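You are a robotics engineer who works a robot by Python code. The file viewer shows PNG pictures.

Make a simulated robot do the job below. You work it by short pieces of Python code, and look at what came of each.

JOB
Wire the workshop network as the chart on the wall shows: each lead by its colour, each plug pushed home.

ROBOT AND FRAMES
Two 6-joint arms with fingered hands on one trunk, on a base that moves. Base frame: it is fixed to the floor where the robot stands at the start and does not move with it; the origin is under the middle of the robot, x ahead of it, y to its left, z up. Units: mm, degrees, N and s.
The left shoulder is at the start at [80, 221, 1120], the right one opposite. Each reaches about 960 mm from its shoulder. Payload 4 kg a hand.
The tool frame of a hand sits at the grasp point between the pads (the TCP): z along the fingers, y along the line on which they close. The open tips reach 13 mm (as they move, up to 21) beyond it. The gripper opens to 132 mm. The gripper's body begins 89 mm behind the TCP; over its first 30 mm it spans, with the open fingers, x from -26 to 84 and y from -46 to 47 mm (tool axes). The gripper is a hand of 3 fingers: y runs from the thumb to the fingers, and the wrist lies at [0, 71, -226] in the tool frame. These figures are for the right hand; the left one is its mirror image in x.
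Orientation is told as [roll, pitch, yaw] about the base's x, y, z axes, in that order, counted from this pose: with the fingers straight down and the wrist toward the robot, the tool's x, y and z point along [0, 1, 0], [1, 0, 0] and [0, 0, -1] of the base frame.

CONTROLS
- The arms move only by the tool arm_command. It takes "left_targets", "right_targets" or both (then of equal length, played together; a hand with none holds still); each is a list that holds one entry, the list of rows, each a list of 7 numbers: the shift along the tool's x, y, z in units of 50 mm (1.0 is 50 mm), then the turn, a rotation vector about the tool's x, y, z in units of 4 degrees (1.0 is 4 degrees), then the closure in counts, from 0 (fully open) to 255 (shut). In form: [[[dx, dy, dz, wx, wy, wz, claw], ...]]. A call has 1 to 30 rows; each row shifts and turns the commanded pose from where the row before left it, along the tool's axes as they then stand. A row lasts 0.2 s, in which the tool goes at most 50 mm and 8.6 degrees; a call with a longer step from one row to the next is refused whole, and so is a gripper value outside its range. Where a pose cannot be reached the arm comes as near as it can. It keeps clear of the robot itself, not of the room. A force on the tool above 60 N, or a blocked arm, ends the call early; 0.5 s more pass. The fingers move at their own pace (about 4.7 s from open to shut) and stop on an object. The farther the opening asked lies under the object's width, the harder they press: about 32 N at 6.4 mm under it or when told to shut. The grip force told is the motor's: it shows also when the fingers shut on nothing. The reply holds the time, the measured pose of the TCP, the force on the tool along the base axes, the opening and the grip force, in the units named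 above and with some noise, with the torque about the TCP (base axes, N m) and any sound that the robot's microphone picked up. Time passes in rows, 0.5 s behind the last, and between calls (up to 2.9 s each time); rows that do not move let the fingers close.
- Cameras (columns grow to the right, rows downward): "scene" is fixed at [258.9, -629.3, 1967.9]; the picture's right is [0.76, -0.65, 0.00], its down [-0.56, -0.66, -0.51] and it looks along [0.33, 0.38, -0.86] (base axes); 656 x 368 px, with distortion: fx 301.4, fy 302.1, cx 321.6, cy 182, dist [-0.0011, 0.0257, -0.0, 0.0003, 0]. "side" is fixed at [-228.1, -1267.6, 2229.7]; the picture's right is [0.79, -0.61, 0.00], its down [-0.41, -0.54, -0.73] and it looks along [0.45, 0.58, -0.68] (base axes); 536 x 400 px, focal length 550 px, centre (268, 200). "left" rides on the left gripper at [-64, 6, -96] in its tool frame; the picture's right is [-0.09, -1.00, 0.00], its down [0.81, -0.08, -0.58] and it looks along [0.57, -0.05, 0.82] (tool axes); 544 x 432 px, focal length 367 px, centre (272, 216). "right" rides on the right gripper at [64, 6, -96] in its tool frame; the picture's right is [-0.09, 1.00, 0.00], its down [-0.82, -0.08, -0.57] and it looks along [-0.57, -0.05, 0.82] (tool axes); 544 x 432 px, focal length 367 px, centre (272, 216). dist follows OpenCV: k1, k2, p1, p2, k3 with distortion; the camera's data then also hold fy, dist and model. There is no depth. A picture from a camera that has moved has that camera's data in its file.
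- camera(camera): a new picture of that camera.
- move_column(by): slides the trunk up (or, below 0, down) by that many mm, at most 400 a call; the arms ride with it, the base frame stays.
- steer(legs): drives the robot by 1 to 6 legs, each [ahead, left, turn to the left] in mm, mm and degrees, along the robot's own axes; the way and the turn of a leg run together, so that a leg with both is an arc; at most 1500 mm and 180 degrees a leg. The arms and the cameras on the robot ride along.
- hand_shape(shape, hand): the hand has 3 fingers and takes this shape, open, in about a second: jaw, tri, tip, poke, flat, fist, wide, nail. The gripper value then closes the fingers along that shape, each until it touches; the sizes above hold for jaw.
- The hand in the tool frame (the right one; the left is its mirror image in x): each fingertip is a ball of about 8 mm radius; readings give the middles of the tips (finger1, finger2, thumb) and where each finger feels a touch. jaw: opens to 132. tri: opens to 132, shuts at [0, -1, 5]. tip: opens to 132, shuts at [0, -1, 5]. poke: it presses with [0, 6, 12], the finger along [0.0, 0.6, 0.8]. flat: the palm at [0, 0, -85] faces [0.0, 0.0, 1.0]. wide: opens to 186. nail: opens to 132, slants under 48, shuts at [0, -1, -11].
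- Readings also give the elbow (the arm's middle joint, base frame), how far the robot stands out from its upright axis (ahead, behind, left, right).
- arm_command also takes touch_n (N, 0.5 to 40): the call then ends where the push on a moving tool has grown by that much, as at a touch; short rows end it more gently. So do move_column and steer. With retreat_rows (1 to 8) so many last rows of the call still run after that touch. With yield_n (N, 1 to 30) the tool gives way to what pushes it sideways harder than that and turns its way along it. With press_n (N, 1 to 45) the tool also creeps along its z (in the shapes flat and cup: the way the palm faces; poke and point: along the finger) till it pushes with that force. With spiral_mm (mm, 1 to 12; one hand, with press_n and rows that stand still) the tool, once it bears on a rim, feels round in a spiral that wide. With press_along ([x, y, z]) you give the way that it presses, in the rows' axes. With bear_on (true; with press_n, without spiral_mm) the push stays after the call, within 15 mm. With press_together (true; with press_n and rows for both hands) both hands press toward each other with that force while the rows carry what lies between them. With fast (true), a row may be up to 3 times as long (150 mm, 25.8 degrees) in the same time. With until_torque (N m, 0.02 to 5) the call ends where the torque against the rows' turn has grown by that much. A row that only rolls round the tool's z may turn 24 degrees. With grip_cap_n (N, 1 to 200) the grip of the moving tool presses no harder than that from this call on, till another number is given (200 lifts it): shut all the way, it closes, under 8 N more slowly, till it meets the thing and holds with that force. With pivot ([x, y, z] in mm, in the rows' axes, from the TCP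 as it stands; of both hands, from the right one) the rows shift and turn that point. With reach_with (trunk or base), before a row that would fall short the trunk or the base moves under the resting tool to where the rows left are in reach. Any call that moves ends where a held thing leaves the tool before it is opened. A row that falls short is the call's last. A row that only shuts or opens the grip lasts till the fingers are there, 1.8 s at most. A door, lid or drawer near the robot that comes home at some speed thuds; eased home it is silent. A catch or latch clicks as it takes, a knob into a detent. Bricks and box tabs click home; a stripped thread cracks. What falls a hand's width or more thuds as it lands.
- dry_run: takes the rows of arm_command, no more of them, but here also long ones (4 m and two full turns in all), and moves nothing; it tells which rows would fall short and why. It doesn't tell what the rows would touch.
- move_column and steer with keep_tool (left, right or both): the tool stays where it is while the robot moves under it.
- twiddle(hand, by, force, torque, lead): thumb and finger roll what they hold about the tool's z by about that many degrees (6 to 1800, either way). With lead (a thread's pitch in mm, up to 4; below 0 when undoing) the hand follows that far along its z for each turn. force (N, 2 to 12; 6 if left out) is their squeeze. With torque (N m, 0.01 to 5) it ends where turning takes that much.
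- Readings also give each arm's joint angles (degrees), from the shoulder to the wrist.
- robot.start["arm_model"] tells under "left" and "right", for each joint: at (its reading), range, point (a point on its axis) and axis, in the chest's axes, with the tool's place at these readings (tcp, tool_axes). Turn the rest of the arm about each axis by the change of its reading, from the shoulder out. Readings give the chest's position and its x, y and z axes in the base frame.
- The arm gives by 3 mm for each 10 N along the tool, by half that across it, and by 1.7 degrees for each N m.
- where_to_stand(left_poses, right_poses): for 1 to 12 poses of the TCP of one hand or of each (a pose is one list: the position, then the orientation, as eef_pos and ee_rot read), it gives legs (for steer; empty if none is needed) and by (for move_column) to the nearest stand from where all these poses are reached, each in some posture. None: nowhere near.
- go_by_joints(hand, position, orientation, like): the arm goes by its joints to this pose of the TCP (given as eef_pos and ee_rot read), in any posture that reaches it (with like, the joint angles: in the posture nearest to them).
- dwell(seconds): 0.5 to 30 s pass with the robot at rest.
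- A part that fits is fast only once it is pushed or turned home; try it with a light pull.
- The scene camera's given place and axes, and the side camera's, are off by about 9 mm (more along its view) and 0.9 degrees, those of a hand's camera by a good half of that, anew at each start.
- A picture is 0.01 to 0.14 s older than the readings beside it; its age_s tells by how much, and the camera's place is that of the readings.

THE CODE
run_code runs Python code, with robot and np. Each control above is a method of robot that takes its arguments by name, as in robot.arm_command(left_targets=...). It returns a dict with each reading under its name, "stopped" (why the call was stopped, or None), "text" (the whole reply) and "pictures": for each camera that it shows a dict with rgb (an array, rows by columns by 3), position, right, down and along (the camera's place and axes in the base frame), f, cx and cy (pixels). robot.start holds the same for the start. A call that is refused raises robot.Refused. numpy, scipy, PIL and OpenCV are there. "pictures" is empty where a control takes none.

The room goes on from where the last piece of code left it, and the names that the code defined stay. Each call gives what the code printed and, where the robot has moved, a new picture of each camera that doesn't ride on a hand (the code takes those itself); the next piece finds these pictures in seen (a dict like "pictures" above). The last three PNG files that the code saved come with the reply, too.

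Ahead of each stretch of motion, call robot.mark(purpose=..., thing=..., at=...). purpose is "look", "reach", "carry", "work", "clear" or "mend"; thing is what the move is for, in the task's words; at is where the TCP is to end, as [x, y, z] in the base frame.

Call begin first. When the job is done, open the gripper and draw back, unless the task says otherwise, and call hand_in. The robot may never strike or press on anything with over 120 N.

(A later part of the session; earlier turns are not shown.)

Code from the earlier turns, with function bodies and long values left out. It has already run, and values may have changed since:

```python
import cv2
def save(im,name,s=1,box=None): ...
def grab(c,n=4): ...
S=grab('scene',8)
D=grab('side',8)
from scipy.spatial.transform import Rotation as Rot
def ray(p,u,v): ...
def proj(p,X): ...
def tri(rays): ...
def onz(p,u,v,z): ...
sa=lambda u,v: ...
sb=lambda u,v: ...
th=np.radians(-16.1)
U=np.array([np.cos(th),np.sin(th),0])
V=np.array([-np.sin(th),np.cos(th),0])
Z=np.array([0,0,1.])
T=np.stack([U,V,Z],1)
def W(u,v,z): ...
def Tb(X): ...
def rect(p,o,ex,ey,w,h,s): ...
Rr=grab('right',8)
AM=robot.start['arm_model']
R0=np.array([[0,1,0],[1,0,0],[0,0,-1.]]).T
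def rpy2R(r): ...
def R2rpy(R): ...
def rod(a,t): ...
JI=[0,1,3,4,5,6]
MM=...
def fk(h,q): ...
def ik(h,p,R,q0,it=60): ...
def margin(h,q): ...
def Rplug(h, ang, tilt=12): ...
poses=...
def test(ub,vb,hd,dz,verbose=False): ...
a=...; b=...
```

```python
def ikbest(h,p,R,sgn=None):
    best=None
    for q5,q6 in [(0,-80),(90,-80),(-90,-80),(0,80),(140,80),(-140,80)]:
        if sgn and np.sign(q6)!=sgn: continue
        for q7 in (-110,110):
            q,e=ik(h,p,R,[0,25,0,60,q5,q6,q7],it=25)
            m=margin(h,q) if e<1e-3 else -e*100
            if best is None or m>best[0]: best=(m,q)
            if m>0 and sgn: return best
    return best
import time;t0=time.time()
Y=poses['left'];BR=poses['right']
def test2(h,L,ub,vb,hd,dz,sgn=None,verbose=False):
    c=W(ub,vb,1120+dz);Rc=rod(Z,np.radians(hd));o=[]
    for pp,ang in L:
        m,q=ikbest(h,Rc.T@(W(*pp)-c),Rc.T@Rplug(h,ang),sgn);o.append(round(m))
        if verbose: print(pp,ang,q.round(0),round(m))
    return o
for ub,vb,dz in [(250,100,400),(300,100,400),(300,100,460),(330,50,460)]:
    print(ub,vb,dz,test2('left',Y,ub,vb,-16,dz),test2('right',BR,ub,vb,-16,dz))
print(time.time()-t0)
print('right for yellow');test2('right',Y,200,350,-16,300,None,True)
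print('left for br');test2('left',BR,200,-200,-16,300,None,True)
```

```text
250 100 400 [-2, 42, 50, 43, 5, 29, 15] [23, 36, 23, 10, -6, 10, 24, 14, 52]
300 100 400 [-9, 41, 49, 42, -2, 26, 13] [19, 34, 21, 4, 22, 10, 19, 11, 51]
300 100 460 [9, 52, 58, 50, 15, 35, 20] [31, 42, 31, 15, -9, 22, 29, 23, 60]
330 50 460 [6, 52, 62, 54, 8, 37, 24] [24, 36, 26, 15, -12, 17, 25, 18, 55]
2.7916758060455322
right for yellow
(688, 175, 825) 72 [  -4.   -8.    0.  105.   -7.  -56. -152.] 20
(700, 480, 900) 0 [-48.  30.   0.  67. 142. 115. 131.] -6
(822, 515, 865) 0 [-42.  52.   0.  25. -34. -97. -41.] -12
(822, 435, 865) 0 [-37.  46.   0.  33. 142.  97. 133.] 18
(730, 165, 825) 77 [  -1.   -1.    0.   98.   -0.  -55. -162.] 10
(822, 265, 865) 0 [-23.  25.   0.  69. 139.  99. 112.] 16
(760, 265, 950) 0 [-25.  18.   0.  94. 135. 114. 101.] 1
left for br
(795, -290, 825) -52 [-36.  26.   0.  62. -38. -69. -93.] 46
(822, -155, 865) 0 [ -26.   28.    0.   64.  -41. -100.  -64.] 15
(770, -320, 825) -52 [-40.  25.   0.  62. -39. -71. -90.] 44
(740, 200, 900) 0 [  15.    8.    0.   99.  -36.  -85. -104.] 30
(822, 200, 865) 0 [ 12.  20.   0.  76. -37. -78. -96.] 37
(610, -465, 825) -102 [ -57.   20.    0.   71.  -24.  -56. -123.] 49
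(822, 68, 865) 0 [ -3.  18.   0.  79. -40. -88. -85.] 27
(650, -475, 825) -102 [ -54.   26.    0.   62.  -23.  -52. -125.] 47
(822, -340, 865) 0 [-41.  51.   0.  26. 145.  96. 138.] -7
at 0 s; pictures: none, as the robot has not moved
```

```python
Y=[((688,175,822),72),((688,175,880),72),((822,515,865),0),((730,165,822),77),((730,165,880),77),((822,265,865),0),((770,265,900),0)]
BR=[((795,-290,822),-52),((822,-155,865),0),((770,-320,900),-52),((770,200,880),0),((822,200,865),0),((610,-465,822),-102),((610,-465,880),-102),((822,68,865),0),((770,68,900),0),((822,-340,865),0)]
def quick(h,L,ub,vb,hd,dz,verbose=False):
    c=W(ub,vb,1120+dz);Rc=rod(Z,np.radians(hd));o=[]
    for pp,ang in L:
        q0=[0,15,0,60,-30,-90,-90+ang] if h=='left' else [0,20,0,60,140,95,100]
        q,e=ik(h,Rc.T@(W(*pp)-c),Rc.T@Rplug(h,ang),q0,it=25)
        m=margin(h,q) if e<1e-3 else -e*100
        if e<1e-3: m=min(m,q[3]-15)
        o.append(m)
        if verbose: print(pp,ang,q.round(0),round(m))
    return min(o)
res=[]
for hd in (-16,0):
  for ub in (180,220,260,300):
    for vb in (0,50,100,150,200):
        l=max((quick('left',Y,ub,vb,hd,dz),dz) for dz in (380,420,460))
        r=max((quick('right',BR,ub,vb,hd,dz),dz) for dz in (340,380,420,460))
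        res.append((round(min(l[0],r[0])),hd,ub,vb,round(l[0]),l[1],round(r[0]),r[1]))
for x in sorted(res)[::-1][:14]:print(x)
```

```text
(-3, -16, 300, 150, -3, 460, 8, 420)
(-6, 0, 300, 0, -6, 460, -4, 420)
(-6, -16, 260, 100, -6, 460, -6, 380)
(-7, 0, 300, 50, -7, 460, 4, 420)
(-7, -16, 300, 100, -7, 460, 2, 420)
(-8, -16, 260, 200, -8, 420, 7, 380)
(-9, -16, 300, 200, -9, 460, 9, 420)
(-9, -16, 300, 50, -9, 460, -9, 420)
(-10, 0, 300, 150, -10, 420, 15, 460)
(-10, 0, 260, 50, -10, 420, 0, 420)
(-11, 0, 300, 100, -11, 460, 14, 460)
(-11, 0, 260, 100, -11, 420, 7, 420)
(-11, 0, 260, 0, -11, 420, -11, 420)
(-11, -16, 220, 150, -11, 420, 3, 380)
at 0 s; pictures: none, as the robot has not moved
```

```python
quick('left',Y,280,150,-16,460,True);quick('right',BR,280,150,-16,420,True)
print('left only options')
res=[]
for hd in (-16,0,15,30):
  for ub in (140,180,220,260,300):
    for vb in (-200,-100,0,100):
        l=max((quick('left',[Y[0],Y[1],Y[3],Y[4],Y[5],Y[6],((822,435,865),0)],ub,vb,hd,dz),dz) for dz in (300,340,380,420,460))
        res.append((round(l[0]),hd,ub,vb,l[1]))
for x in sorted(res)[::-1][:10]:print(x)
print('right for yellow, positive branch')
for pp,ang in Y:
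    c=W(280,400,1120+400);Rc=rod(Z,np.radians(-16))
    q,e=ik('right',Rc.T@(W(*pp)-c),Rc.T@Rplug('right',ang),[0,20,0,60,140,80,100-ang]);print(pp,ang,q.round(0),e)
```

```text
(688, 175, 822) 72 [-34.  26.   0.  31.   2. -99.  20.] 16
(688, 175, 880) 72 [ -34.   17.    0.   56.    2. -115.   21.] 0
(822, 515, 865) 0 [ 10.  11.   0.  62. -43. -62. -78.] 47
(730, 165, 822) 77 [-32.  38.   0.  10.   3. -90.  22.] -9
(730, 165, 880) 77 [ -32.   27.    0.   41.    4. -109.   23.] 6
(822, 265, 865) 0 [-23.  16.   0.  55. -41. -82. -53.] 33
(770, 265, 900) 0 [-26.   6.   0.  75. -40. -91. -57.] 24
(795, -290, 822) -52 [ 17.  23.   0.  43. 142.  86. 139.] 22
(822, -155, 865) 0 [  2.   7.   0.  74. 138.  73. 102.] 26
(770, -320, 900) -52 [ 21.  15.   0.  70. 140.  97. 124.] 18
(770, 200, 880) 0 [-43.  21.   0.  57. 144. 100. 138.] 15
(822, 200, 865) 0 [-39.  33.   0.  36. 143.  89. 141.] 21
(610, -465, 822) -102 [ 48.  25.   0.  41. 149.  95. 154.] 15
(610, -465, 880) -102 [ 48.  20.   0.  60. 148. 107. 147.] 8
(822, 68, 865) 0 [-27.  16.   0.  63. 140.  90. 125.] 24
(770, 68, 900) 0 [-30.   7.   0.  81. 140.  99. 122.] 16
(822, -340, 865) 0 [ 26.  15.   0.  64. 142.  56.  84.] 22
left only options
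(2, 0, 300, -100, 460)
(2, -16, 260, -100, 460)
(0, -16, 300, -100, 460)
(0, -16, 260, -200, 420)
(-1, -16, 300, -200, 460)
(-3, -16, 260, 0, 460)
(-4, 0, 300, -200, 420)
(-6, 15, 300, -100, 420)
(-6, 0, 300, 0, 460)
(-6, 0, 260, -100, 420)
right for yellow, positive branch
(688, 175, 822) 72 [  6. -18.   0.  97. 164.  38.  15.] 0.3761205724679329
(688, 175, 880) 72 [  6. -20.   0. 109. 164.  48.  16.] 0.37928740909760156
(822, 515, 865) 0 [-44.  45.   0.  16. 145.  86. 149.] 0.0275407982200072
(730, 165, 822) 77 [  8. -11.   0.  94. 164.  42.   5.] 0.5297188688201954
(730, 165, 880) 77 [  8. -13.   0. 105. 164.  51.   7.] 0.5142302860719019
(822, 265, 865) 0 [-21.  11.   0.  73. 139.  90. 117.] 4.749663953726139e-07
(770, 265, 900) 0 [-23.   2.   0.  89. 139.  98. 114.] 3.4201196607439815e-06
at 0 s; pictures: none, as the robot has not moved
```

```python
quick('left',Y,280,115,-16.1,460,True);quick('right',BR,280,115,-16.1,400,True)
tg=W(280,115,0)-np.array([-0.7,-1.9,0]);turn=-15.9
leg=rod(Z,np.radians(0.2-turn/2))@tg/np.sinc(np.radians(turn/2)/np.pi)
robot.mark(purpose='reach',thing='yellow lead',at=list(W(813,802,1190)))
r=robot.move_column(by=400);r=robot.move_column(by=60)
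print(r['stopped'],r['left_eef_pos'])
r=robot.steer(legs=[[float(leg[0]),float(leg[1]),turn]])
print(r['text']);last=r
```

```text
(688, 175, 822) 72 [ -31.   20.    0.   41.   -1. -102.   17.] 13
(688, 175, 880) 72 [ -31.   13.    0.   62.   -1. -115.   17.] -4
(822, 515, 865) 0 [ 15.  12.   0.  61. -43. -58. -82.] 46
(730, 165, 822) 77 [-28.  34.   0.  16.   1. -92.  19.] -3
(730, 165, 880) 77 [ -28.   22.    0.   48.    1. -112.   20.] 3
(822, 265, 865) 0 [-19.  14.   0.  58. -42. -80. -56.] 35
(770, 265, 900) 0 [-21.   3.   0.  78. -41. -88. -61.] 27
(795, -290, 822) -52 [ 13.  19.   0.  54. 143.  93. 139.] 21
(822, -155, 865) 0 [ -3.   6.   0.  79. 139.  79. 103.] 25
(770, -320, 900) -52 [ 17.  12.   0.  77. 141. 103. 125.] 12
(770, 200, 880) 0 [-46.  25.   0.  54. 145. 102. 140.] 13
(822, 200, 865) 0 [-42.  38.   0.  31. 144.  91. 143.] 16
(610, -465, 822) -102 [ 45.  17.   0.  57. 150. 103. 152.] 12
(610, -465, 880) -102 [ 45.  14.   0.  71. 148. 113. 146.] 2
(822, 68, 865) 0 [-30.  18.   0.  63. 141.  94. 127.] 21
(770, 68, 900) 0 [-34.   9.   0.  81. 140. 103. 123.] 12
(822, -340, 865) 0 [ 21.  12.   0.  72. 142.  63.  85.] 22
None [533.1, 686.4, 1189.3]
time: 10.1
left_eef_pos: [1001.6, 552.6, 1187.5]
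left_ee_rot: [21.4, -19.3, -19.6]
left_contact_force: [-0.3, 0.7, 0.6]
left_wrist_torque: [-0.03, 0.0, -0.01]
left_width: 132.1
left_gripper_force: 0.1
left_shape: jaw
left_fingertips: [[-12.5, 74.8, 5.7], [12.0, 73.8, 4.5], [0.0, -74.8, 4.1]]
left_joint angles: [41.0, 37.2, 0.0, 77.7, -30.4, -115.5, -47.1]
left_elbow: [669.5, 335.7, 1303.6]
right_eef_pos: [478.3, -251.7, 1641.4]
right_ee_rot: [-0.1, 0.3, -15.8]
right_contact_force: [0.2, -0.6, 0.1]
right_wrist_torque: [-0.01, -0.02, 0.01]
right_width: 131.9
right_gripper_force: 0.1
right_shape: jaw
right_fingertips: [[12.2, 74.7, 4.8], [-12.3, 74.2, 4.4], [0.3, -74.3, 4.3]]
right_joint angles: [2.8, 80.4, 0.0, 130.2, 2.0, 109.5, -1.5]
right_elbow: [673.5, -317.0, 1552.8]
trunk travel left (down, up): [-832.0, 8.0]
robot x, y, heading: [300.5, 41.0, -15.5]
stands out: [618.0, 290.0, 706.0, 294.0]
chest position: [307.3, 37.3, 1578.4]
chest axes: [[0.9621, -0.2725, -0.0041], [0.2725, 0.9622, -0.0013], [0.0043, 0.0002, 1.0]]
at 10 s; pictures: scene, side
```

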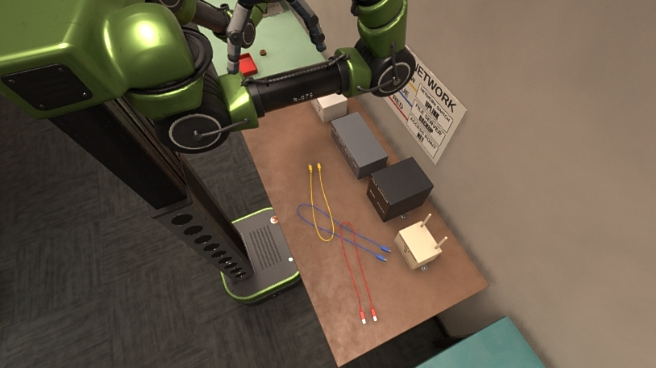

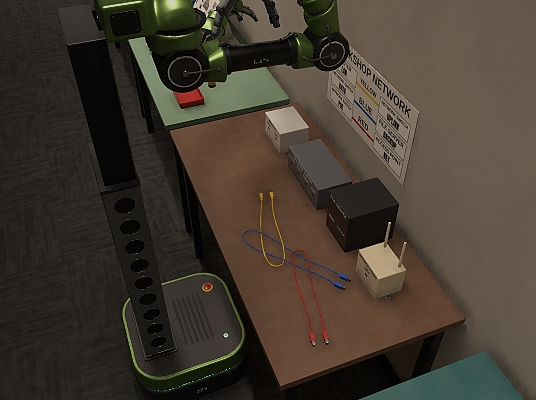

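```python
from scipy.interpolate import CubicSpline, PchipInterpolator
def pose(h,r=None):
    r=r or last
    return np.array(r[h+'_eef_pos'],float),rpy2R(r[h+'_ee_rot'])
def claw(w): return float(np.clip(255*(1-w/132),0,255))
CL={'left':0.,'right':0.}
def plan(h,wps,step=40,rstep=7,start=None,ease=True):
    p0,Ra=start or pose(h)
    Ps=[p0]+[np.array(w[0],float) for w in wps];Rs=[Ra]+[w[1] for w in wps]
    Rm=Rs[len(Rs)//2]
    rv=[Rot.from_matrix(Rm.T@R).as_rotvec() for R in Rs]
    s=[0]
    for i in range(1,len(Ps)):
        s.append(s[-1]+max(np.linalg.norm(Ps[i]-Ps[i-1])/step,np.degrees(Rot.from_matrix(Rs[i-1].T@Rs[i]).magnitude())/rstep,1e-3))
    f=PchipInterpolator(s,np.hstack([Tb(np.array(Ps)),np.array(rv)]))
    n=max(1,int(np.ceil(s[-1])))
    while True:
        w=np.ones(n)
        if ease and n>=4: w[0]=w[-1]=0.45;w[1]=w[-2]=0.85
        ss=np.r_[0,np.cumsum(w)]/w.sum()*s[-1];X=f(ss)
        PP=X[:,:3]@T.T;RR=[Rm@Rot.from_rotvec(x).as_matrix() for x in X[:,3:]]
        rows=np.array([np.r_[RR[i].T@(PP[i+1]-PP[i])/50,np.degrees(Rot.from_matrix(RR[i].T@RR[i+1]).as_rotvec())/4] for i in range(n)])
        if np.linalg.norm(rows[:,:3],axis=1).max()*50<=min(49.5,step*1.2) and np.linalg.norm(rows[:,3:],axis=1).max()*4<=min(8.5,rstep*1.2):break
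        n+=1
    return rows,PP,RR
def chk(h,PP,RR,every=1):
    c=np.array(last['chest position']);Rc=np.array(last['chest axes']).T
    q=np.array(last[h+'_joint angles'],float)
    for i,(p,R) in enumerate(zip(PP,RR)):
        q,e=ik(h,Rc.T@(p-c),Rc.T@R,q)
        if i%every==0 or i==len(PP)-1 or e>1e-3: print(i,Tb(p).round(0),q.round(0),round(e,3))
def mk(rows,cl): 
    cl=np.broadcast_to(cl,(len(rows),))
    return [[[float(x) for x in r]+[float(c)] for r,c in zip(rows,cl)]]
def show(h,r=None):
    r=r or last;p,R=pose(h,r);f=R[:,0]*(1 if h=='left' else -1);ft=Tb(f)
    print('t',r['time'],'stop',r['stopped'],'| uvz',Tb(p),'ang %.1f tilt %.1f roll %.1f'%(np.degrees(np.arctan2(ft[1],ft[0])),np.degrees(np.arcsin(ft[2])),np.degrees(np.arcsin(R[2,1]))),'F',Tb(np.array(r[h+'_contact_force'])),'w',r[h+'_width'],'g',r[h+'_gripper_force'])
def go(h,wps,cl=None,step=40,rstep=7,hold=0,**kw):
    global last
    rows,PP,RR=plan(h,wps,step,rstep)
    if hold: rows=np.vstack([rows,np.zeros((hold,6))])
    if cl is not None: CL[h]=cl
    for i in range(0,len(rows),30):
        last=robot.arm_command(**{h+'_targets':mk(rows[i:i+30],CL[h])},**kw)
        if last['stopped']:break
    show(h);return last
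w1=(W(630,400,960),Rplug('left',10,18))
rows,PP,RR=plan('left',[w1,(W(670,165,890),Rplug('left',45,12)),(W(688,175,850),Rplug('left',70,12))])
chk('left',PP,RR,2)
print(len(rows),robot.dry_run(left_targets=mk(rows[:30],100))['text'])
```

```text
0 [ 809.  809. 1188.] [  41.   37.    0.   77.  -30. -115.  -47.] 0.002
2 [ 786.  783. 1168.] [  40.   30.    0.   87.  -33. -111.  -58.] 0.0
4 [ 753.  743. 1139.] [  40.   19.    0.   98.  -35. -104.  -72.] 0.0
6 [ 723.  702. 1112.] [ 39.   9.   0. 107. -35. -96. -82.] 0.0
8 [ 698.  660. 1086.] [ 37.  -0.   0. 113. -34. -88. -88.] 0.0
10 [ 677.  617. 1061.] [ 35.  -8.   0. 116. -34. -82. -91.] 0.0
12 [ 659.  573. 1037.] [ 30. -15.   0. 119. -35. -77. -91.] 0.0
14 [ 646.  528. 1015.] [ 23. -21.   0. 119. -38. -75. -88.] 0.0
16 [637. 483. 994.] [ 14. -24.   0. 118. -41. -76. -81.] 0.0
18 [631. 436. 974.] [  3. -26.   0. 116. -43. -81. -72.] 0.0
20 [630. 389. 956.] [ -9. -25.   0. 113. -43. -88. -63.] 0.0
22 [635. 329. 940.] [-23. -20.   0. 107. -41. -99. -50.] 0.0
24 [644. 263. 925.] [ -33.  -11.    0.   98.  -35. -111.  -36.] 0.0
26 [656. 205. 911.] [ -38.   -2.    0.   86.  -26. -115.  -22.] 0.047
27 [661. 183. 904.] [ -39.    2.    0.   80.  -22. -115.  -15.] 0.075
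28 [666. 169. 897.] [ -39.    6.    0.   75.  -18. -115.   -9.] 0.079
29 [670. 165. 889.] [ -39.    8.    0.   71.  -15. -115.   -4.] 0.066
30 [674. 165. 882.] [ -38.   10.    0.   68.  -13. -115.   -0.] 0.046
31 [677. 166. 875.] [ -37.   11.    0.   64.  -10. -115.    4.] 0.02
32 [681. 167. 867.] [ -35.   13.    0.   61.   -7. -115.    8.] 0.0
34 [687. 173. 853.] [ -33.   15.    0.   55.   -3. -111.   15.] 0.0
35 [688. 175. 850.] [ -32.   16.    0.   53.   -2. -111.   16.] 0.0
35 left hand would fall short: row 26, 27, 28 (row 26: joint 5 at its end (1 is at the shoulder); short by 20.0 mm and 4.0 degrees; no clear posture reaches the last pose from here; it does with the base -71.0 mm ahead and -71.0 to the left; it does with the tool turned by [-3.0, -15.0, -2.0] degrees about the base axes; with reach_with the robot looks for a place from which the rows are in reach)
left fingertips at the last pose, as now bent (base frame): [[723.0, -96.0, 877.0], [743.0, -83.0, 882.0], [651.0, 34.0, 880.0]]
at 10 s; pictures: scene, side
```

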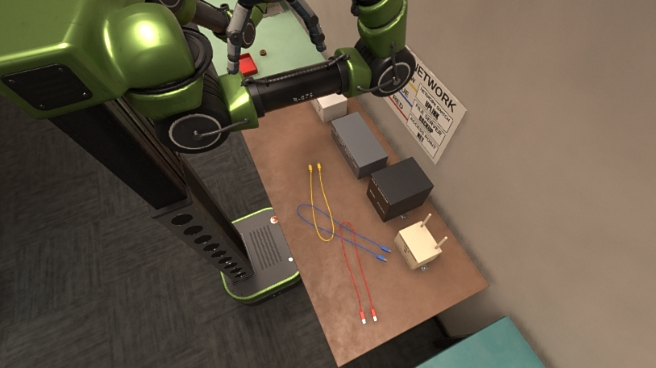

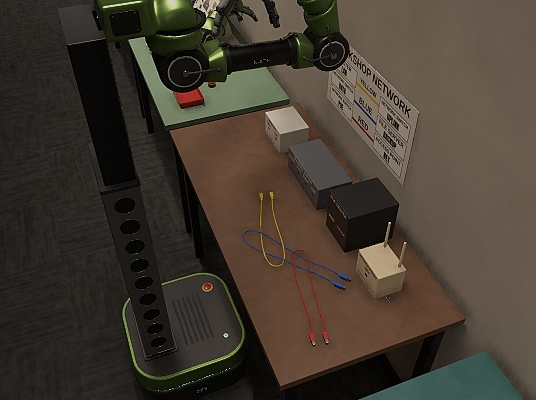

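```python
robot.mark(purpose='reach',thing='yellow lead, first plug',at=list(W(688,175,822)))
last=robot.hand_shape(shape='tip',hand='left');print(last['left_fingertips'])
go('left',[(W(660,420,955),Rplug('left',10,16))],cl=claw(40))
print(last['text'])
V1=grab('left',6);V1['pose']=pose('left');save(V1['rgb'],'a.png',2.5)
print({k:v for k,v in V1.items() if k not in('rgb','r')})
```

```text
[[-12.5, 74.8, 5.7], [12.0, 73.8, 4.5], [0.0, -74.8, 4.1]]
t 13.9 stop None | uvz [659.3  418.86 956.2 ] ang 9.7 tilt 15.9 roll 0.0 F [0.26 0.91 0.4 ] w 40.1 g 0.1
time: 13.9
left_eef_pos: [749.6, 219.6, 956.2]
left_ee_rot: [15.9, 0.0, -96.4]
left_contact_force: [0.5, 0.8, 0.4]
left_wrist_torque: [-0.02, -0.01, 0.02]
left_width: 40.1
left_gripper_force: 0.1
left_shape: tip
left_fingertips: [[-12.7, 28.5, 4.7], [11.1, 28.3, 4.8], [0.0, -29.2, 3.9]]
left_joint angles: [-0.5, -19.8, 0.0, 109.5, -42.2, -84.1, -71.8]
left_elbow: [350.8, 254.2, 1212.1]
right_eef_pos: [477.3, -253.9, 1641.6]
right_ee_rot: [-0.1, 0.3, -15.8]
right_contact_force: [0.2, -0.4, -0.4]
right_wrist_torque: [-0.01, 0.02, -0.02]
right_width: 131.9
right_gripper_force: 0.1
right_shape: jaw
right_fingertips: [[12.2, 74.7, 4.8], [-12.3, 74.2, 4.4], [0.3, -74.3, 4.3]]
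right_joint angles: [2.8, 80.2, 0.0, 130.0, 2.0, 109.8, -1.4]
right_elbow: [674.2, -317.1, 1553.4]
left joints allow a turn about the tool's z of: [70.0, -70.0]
trunk travel left (down, up): [-832.0, 8.0]
robot x, y, heading: [300.4, 41.0, -15.5]
stands out: [530.0, 290.0, 365.0, 296.0]
chest position: [305.1, 35.8, 1578.7]
chest axes: [[0.9622, -0.2724, -0.002], [0.2724, 0.9622, 0.0], [0.0019, -0.0005, 1.0]]
{'position': array([ 662.9,  224. , 1029.3]), 'right': array([ 0.02,  1.  , -0.03]), 'down': array([0.63, 0.01, 0.78]), 'along': array([ 0.78, -0.03, -0.63]), 'f': 367.4, 'cx': 272.0, 'cy': 216.0, 'age_s': 0.068, 'pose': (array([749.6, 219.6, 956.2]), array([[ 0.96, -0.11,  0.27],
       [-0.11, -0.99, -0.03],
       [ 0.27,  0.  , -0.96]]))}
at 14 s; pictures: scene, side, a.png
```

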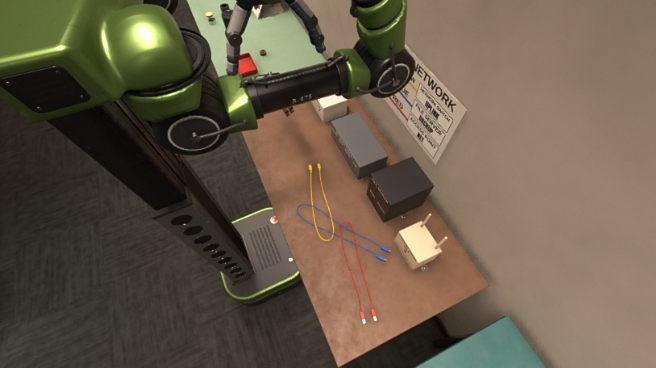

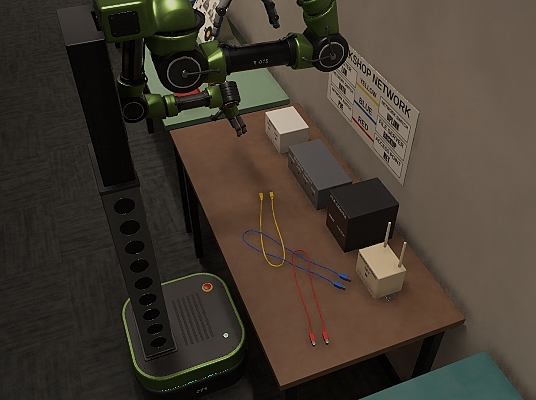

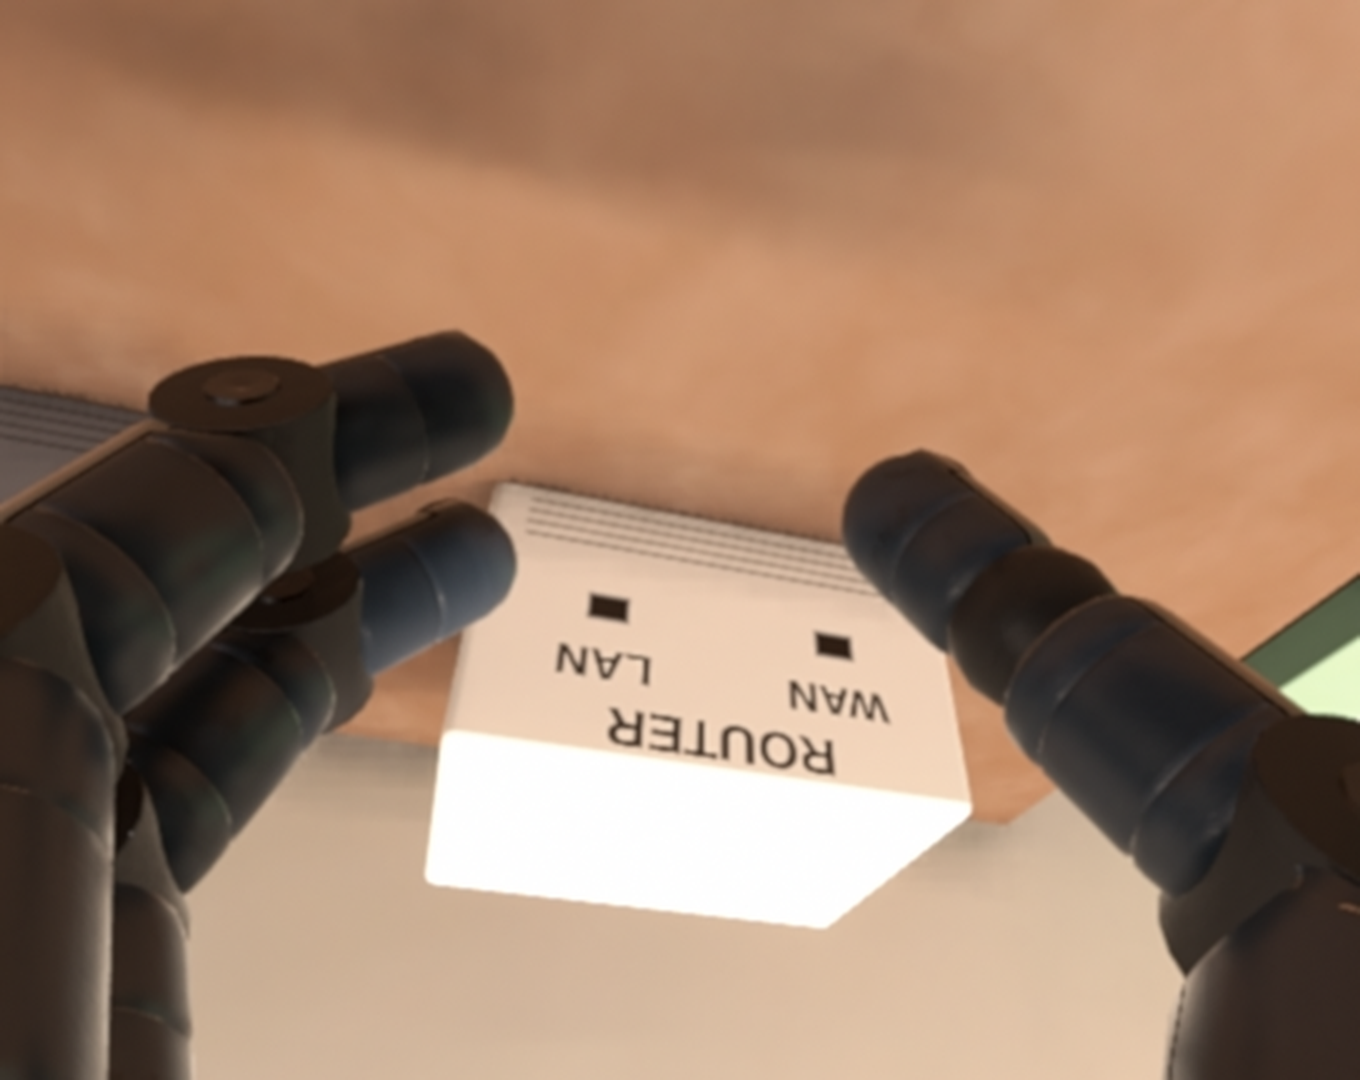

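```python
def camtool(p):
    t,R=p['pose'];return dict(position=R.T@(p['position']-t),right=R.T@p['right'],down=R.T@p['down'],along=R.T@p['along'],f=p['f'],cx=p['cx'],cy=p['cy'])
ct=camtool(V1);print(ct);print(proj(ct,np.array(last['left_fingertips']))*2.5)
for px,x in [((240,388),-22),((290,585),2),((1035,620),0)]:
    o,d=ray(ct,px[0]/2.5,px[1]/2.5);print(o+d*(x-o[0])/d[0])
w2=(W(672,255,900),Rplug('left',18,13))
rows,PP,RR=plan('left',[w2]);chk('left',PP,RR)
go('left',[w2],cl=claw(30))
V2=grab('left',6);V2['pose']=pose('left');V2['tips']=last['left_fingertips'];V1['tips']=[[-12.7, 28.5, 4.7], [11.1, 28.3, 4.8], [0.0, -29.2, 3.9]];save(V2['rgb'],'a.png',2.5)
```

```text
{'position': array([-63.31,   5.29, -94.04]), 'right': array([-0.09, -1.  ,  0.  ]), 'down': array([ 0.81, -0.08, -0.58]), 'along': array([ 0.57, -0.05,  0.82]), 'f': 367.4, 'cx': 272.0, 'cy': 216.0}
[[445.52 392.45]
 [456.46 554.26]
 [901.73 523.53]]
[-22.    42.63 -16.11]
[  2.    41.9  -15.14]
[ -0.   -41.03 -13.95]
0 [659. 419. 956.] [ -0. -20.   0. 109. -42. -84. -72.] 0.0
1 [661. 403. 951.] [ -4. -19.   0. 108. -42. -87. -68.] 0.0
2 [663. 373. 940.] [-11. -17.   0. 105. -42. -92. -62.] 0.0
3 [666. 337. 928.] [-18. -15.   0. 101. -41. -97. -55.] 0.0
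4 [668. 301. 916.] [ -24.  -11.    0.   96.  -39. -101.  -48.] 0.0
5 [671. 271. 905.] [ -28.   -8.    0.   91.  -36. -104.  -42.] 0.0
6 [672. 255. 900.] [ -31.   -6.    0.   89.  -35. -105.  -39.] 0.0
t 15.9 stop None | uvz [671.28 254.02 900.1 ] ang 18.4 tilt 13.2 roll -0.1 F [-1.2  0.9 -0.3] w 30.5 g 0.1
at 16 s; pictures: scene, side, a.png
```

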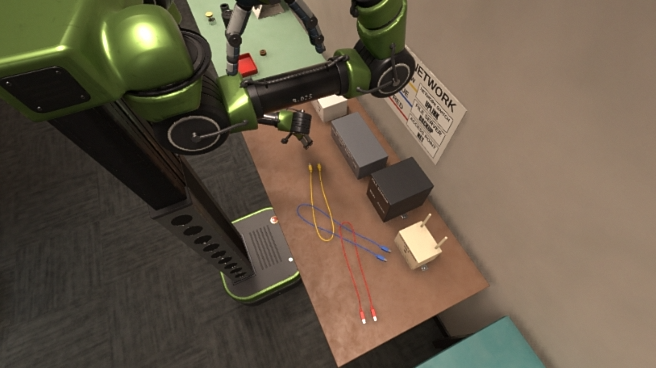

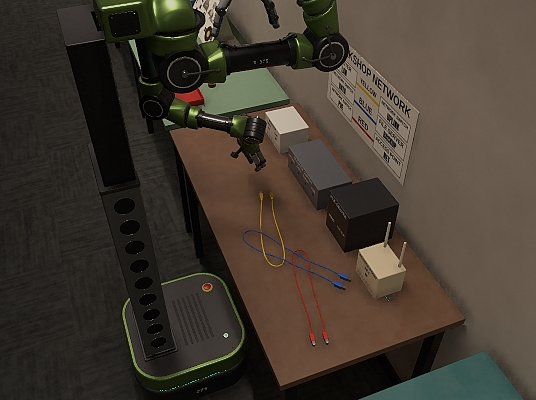

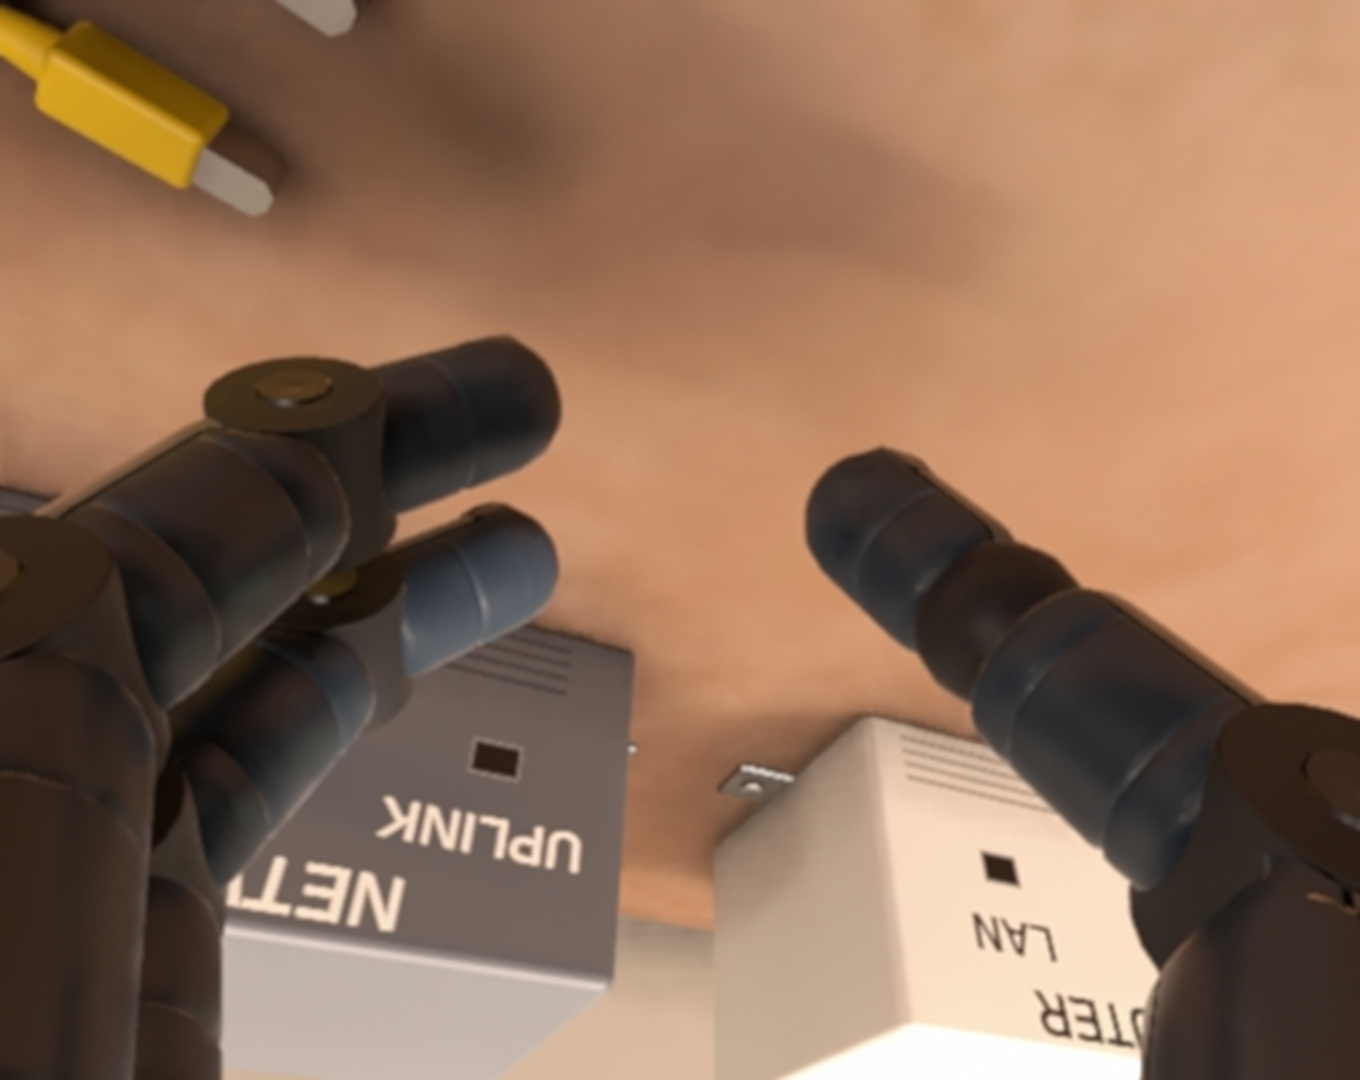

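```python
def r25(p,u,v): return ray(p,u/2.5,v/2.5)
for k,a,b in [('LAN',(608.5,608),(1000.5,869)),('r bot fr',(501,483),(868,715)),('r top fr',(449,731),(912,1024)),('LAN N bl',(559,644),(975,913))]:
    X,e=tri([r25(V1,*a),r25(V2,*b)]);print(k,Tb(X),e)
save(V2['rgb'],'a.png',9,(0,0,150,100))
save(V2['rgb'],'b.png',20,(175,285,225,325))
save(V1['rgb'],'c.png',10,(225,225,350,275))
```

```text
LAN [823.53 435.61 857.05] [0.6, 0.6]
r bot fr [826.77 393.47 808.83] [0.2, 0.2]
r top fr [824.69 393.02 907.99] [0.6, 0.6]
LAN N bl [823.   420.99 873.93] [0.4, 0.4]
at 16 s; pictures: a.png, b.png, c.png
```

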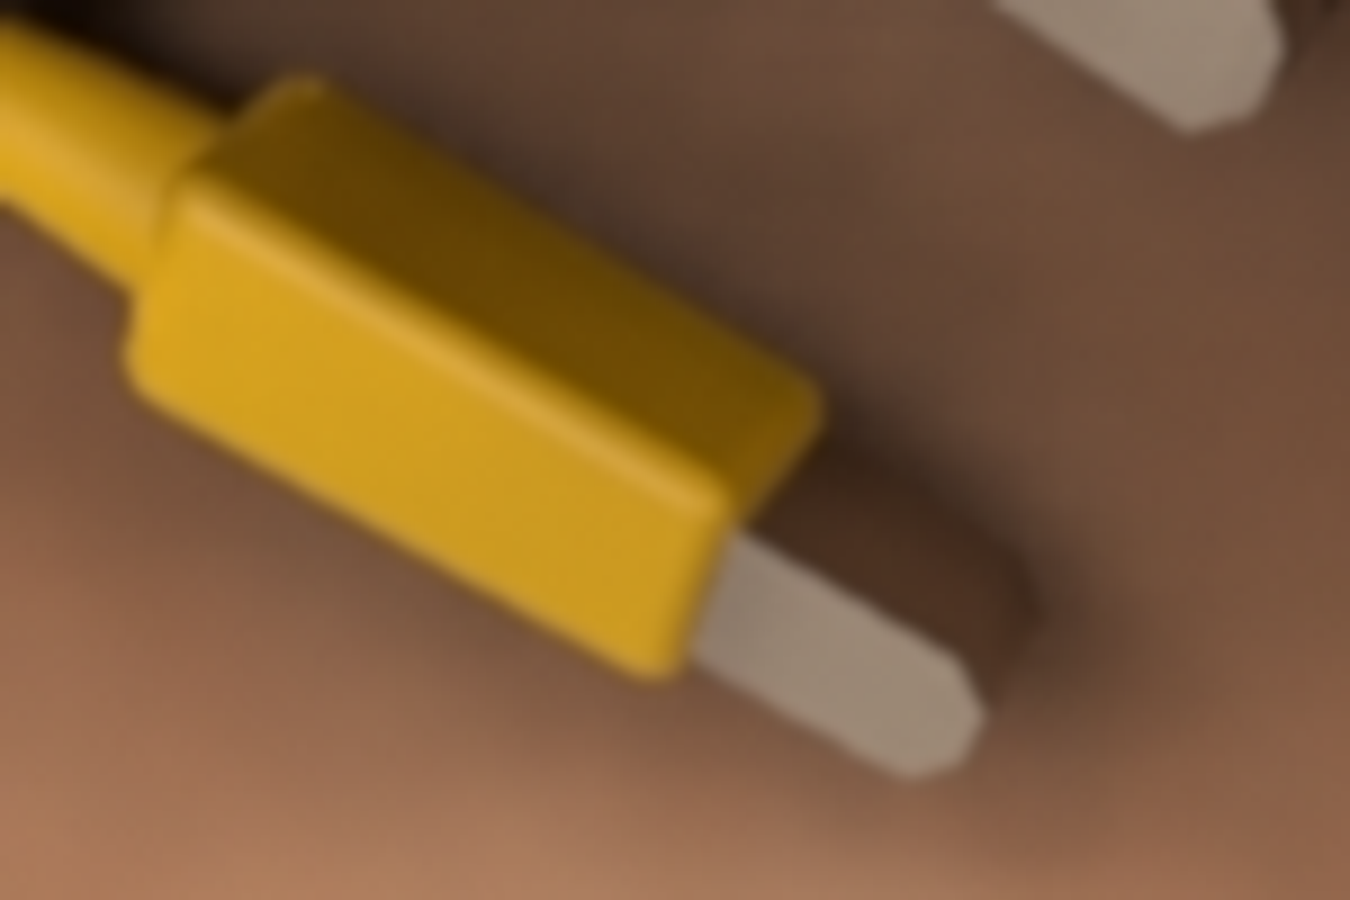

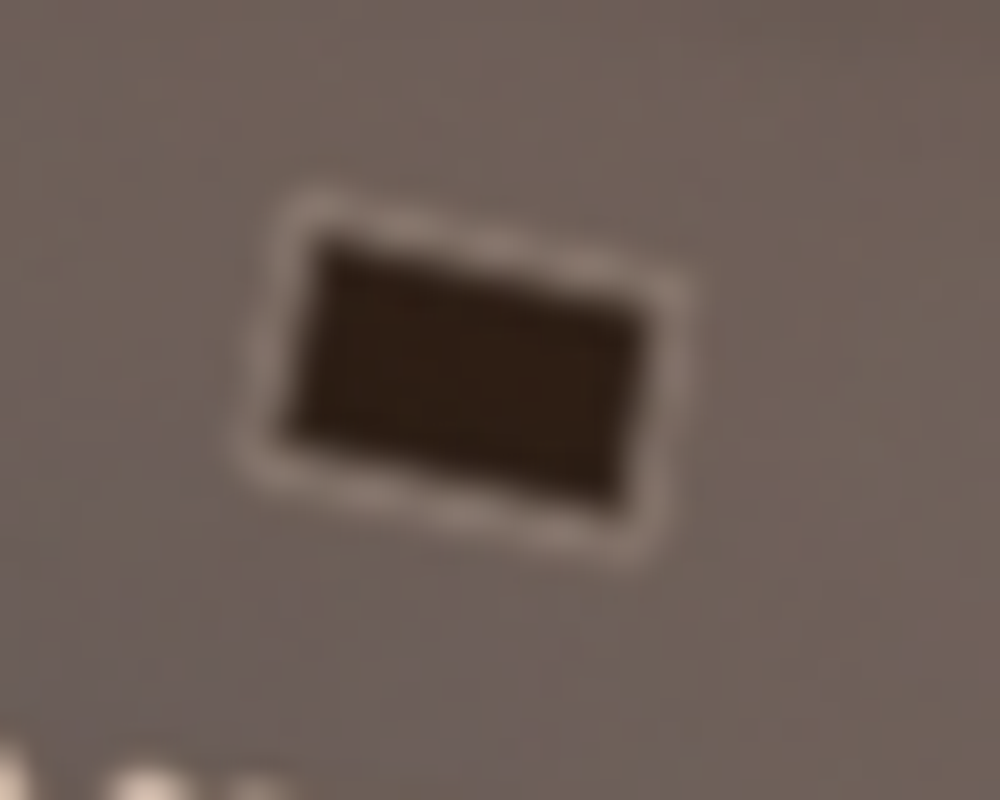

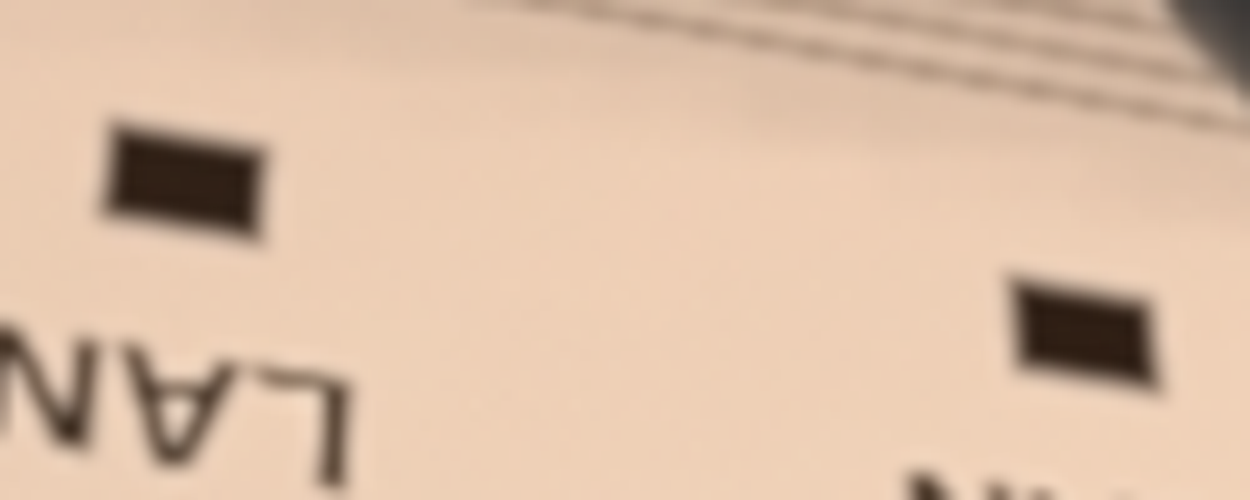

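```python
def onu(p,u,v,uu):
    o,d=ray(p,u,v);o=Tb(o);d=Tb(d);return o+d*(uu-o[0])/d[0]
for c in [(315,230),(655,308),(622,518),(275,438)]: print('uplink',onu(V2,175+c[0]/20,285+c[1]/20,824))
for c in [(112,124),(268,148),(260,241),(102,213)]: print('lan',onu(V1,225+c[0]/10,225+c[1]/10,824))
print('sw bottom',onu(V2,634/2.5,652/2.5,824),onu(V2,610/2.5,985/2.5,824))
for zt in (811,):
  b1=Tb(onz(V2,310/9,65/9,zt));b2=Tb(onz(V2,835/9,392/9,zt));print(b1,b2,np.linalg.norm(b2-b1))
  for hh in (12,14,16,18,20):
    print(hh,[Tb(onz(V2,c[0]/9,c[1]/9,zt+hh))[:2] for c in [(178,178),(738,498),(668,695),(118,382)]])
  for hh in (12,14):
    print('nose',hh,[Tb(onz(V2,c[0]/9,c[1]/9,zt+hh))[:2] for c in [(740,528),(960,660),(987,715),(960,768),(905,780),(690,658)]])
  print('nose bottom',[Tb(onz(V2,c[0]/9,c[1]/9,zt+hh))[:2] for c in [(1015,550)] for hh in (0,2,4)])
```

```text
uplink [824.   259.82 853.16]
uplink [824.   271.96 853.27]
uplink [824.   271.91 861.27]
uplink [824.   259.78 861.04]
lan [824.   429.36 851.49]
lan [824.   442.64 851.16]
lan [824.   442.56 860.55]
lan [824.   429.34 860.44]
sw bottom [824.   303.97 810.4 ] [824.   303.2  910.36]
[687.89 150.48 811.  ] [693.9  174.31 811.  ] 24.57411025353131
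12 [array([688.78, 149.95]), array([694. , 173.8]), array([706.23, 170.99]), array([700.11, 146.67])]
14 [array([687.56, 150.89]), array([692.71, 174.43]), array([704.78, 171.65]), array([698.74, 147.65])]
16 [array([686.34, 151.82]), array([691.43, 175.06]), array([703.34, 172.32]), array([697.37, 148.63])]
18 [array([685.12, 152.76]), array([690.14, 175.69]), array([701.89, 172.98]), array([696.01, 149.6 ])]
20 [array([683.9 , 153.69]), array([688.85, 176.32]), array([700.45, 173.65]), array([694.64, 150.58])]
nose 12 [array([695.54, 173.96]), array([698.2 , 184.38]), array([700.71, 185.9 ]), array([704.31, 184.9 ]), array([706.18, 182.36]), array([703.66, 171.95])]
nose 14 [array([694.23, 174.58]), array([696.86, 184.87]), array([699.33, 186.37]), array([702.89, 185.39]), array([704.73, 182.88]), array([702.25, 172.6 ])]
nose bottom [array([698.7 , 183.52]), array([697.45, 183.99]), array([696.2 , 184.46])]
at 16 s; pictures: none, as the robot has not moved
```

```python
a=rect(V2,W(720,215,824),-V,-U,90,80,10)
b=rect(Rr,W(680,-420,824),-V,-U,100,110,7.28)[:800]
save(np.hstack([a,b]),'a.png')
S2=grab('scene',12);D2=grab('side',12)
ims=[]
for p,g in ((S2,1),(D2,1.5)):
    ims.append(np.hstack([(rect(p,W(u+55,v+55,820),-V,-U,110,110,4)*g).clip(0,255) for u,v in ((710,170),(787,-308),(630,-470))]))
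save(np.vstack(ims),'b.png')
ct=camtool(V2)
print(V2['tips'])
for px,x in [((293,385),-22),((-25,565),-23),((990,615),0),((1350,772),-11)]:
    o,d=ray(ct,px[0]/2.5,px[1]/2.5);print(o+d*(x-o[0])/d[0])
save((D2['rgb']*1.8).clip(0,255),'c.png',10,(205,105,295,205))
```

```text
[[-12.5, 23.1, 5.3], [12.6, 22.8, 4.6], [0.2, -24.1, 4.4]]
[-22.    37.82 -16.25]
[-23.    47.76 -47.39]
[  0.   -36.46 -15.72]
[-11.   -54.08 -46.5 ]
at 16 s; pictures: a.png, b.png, c.png
```

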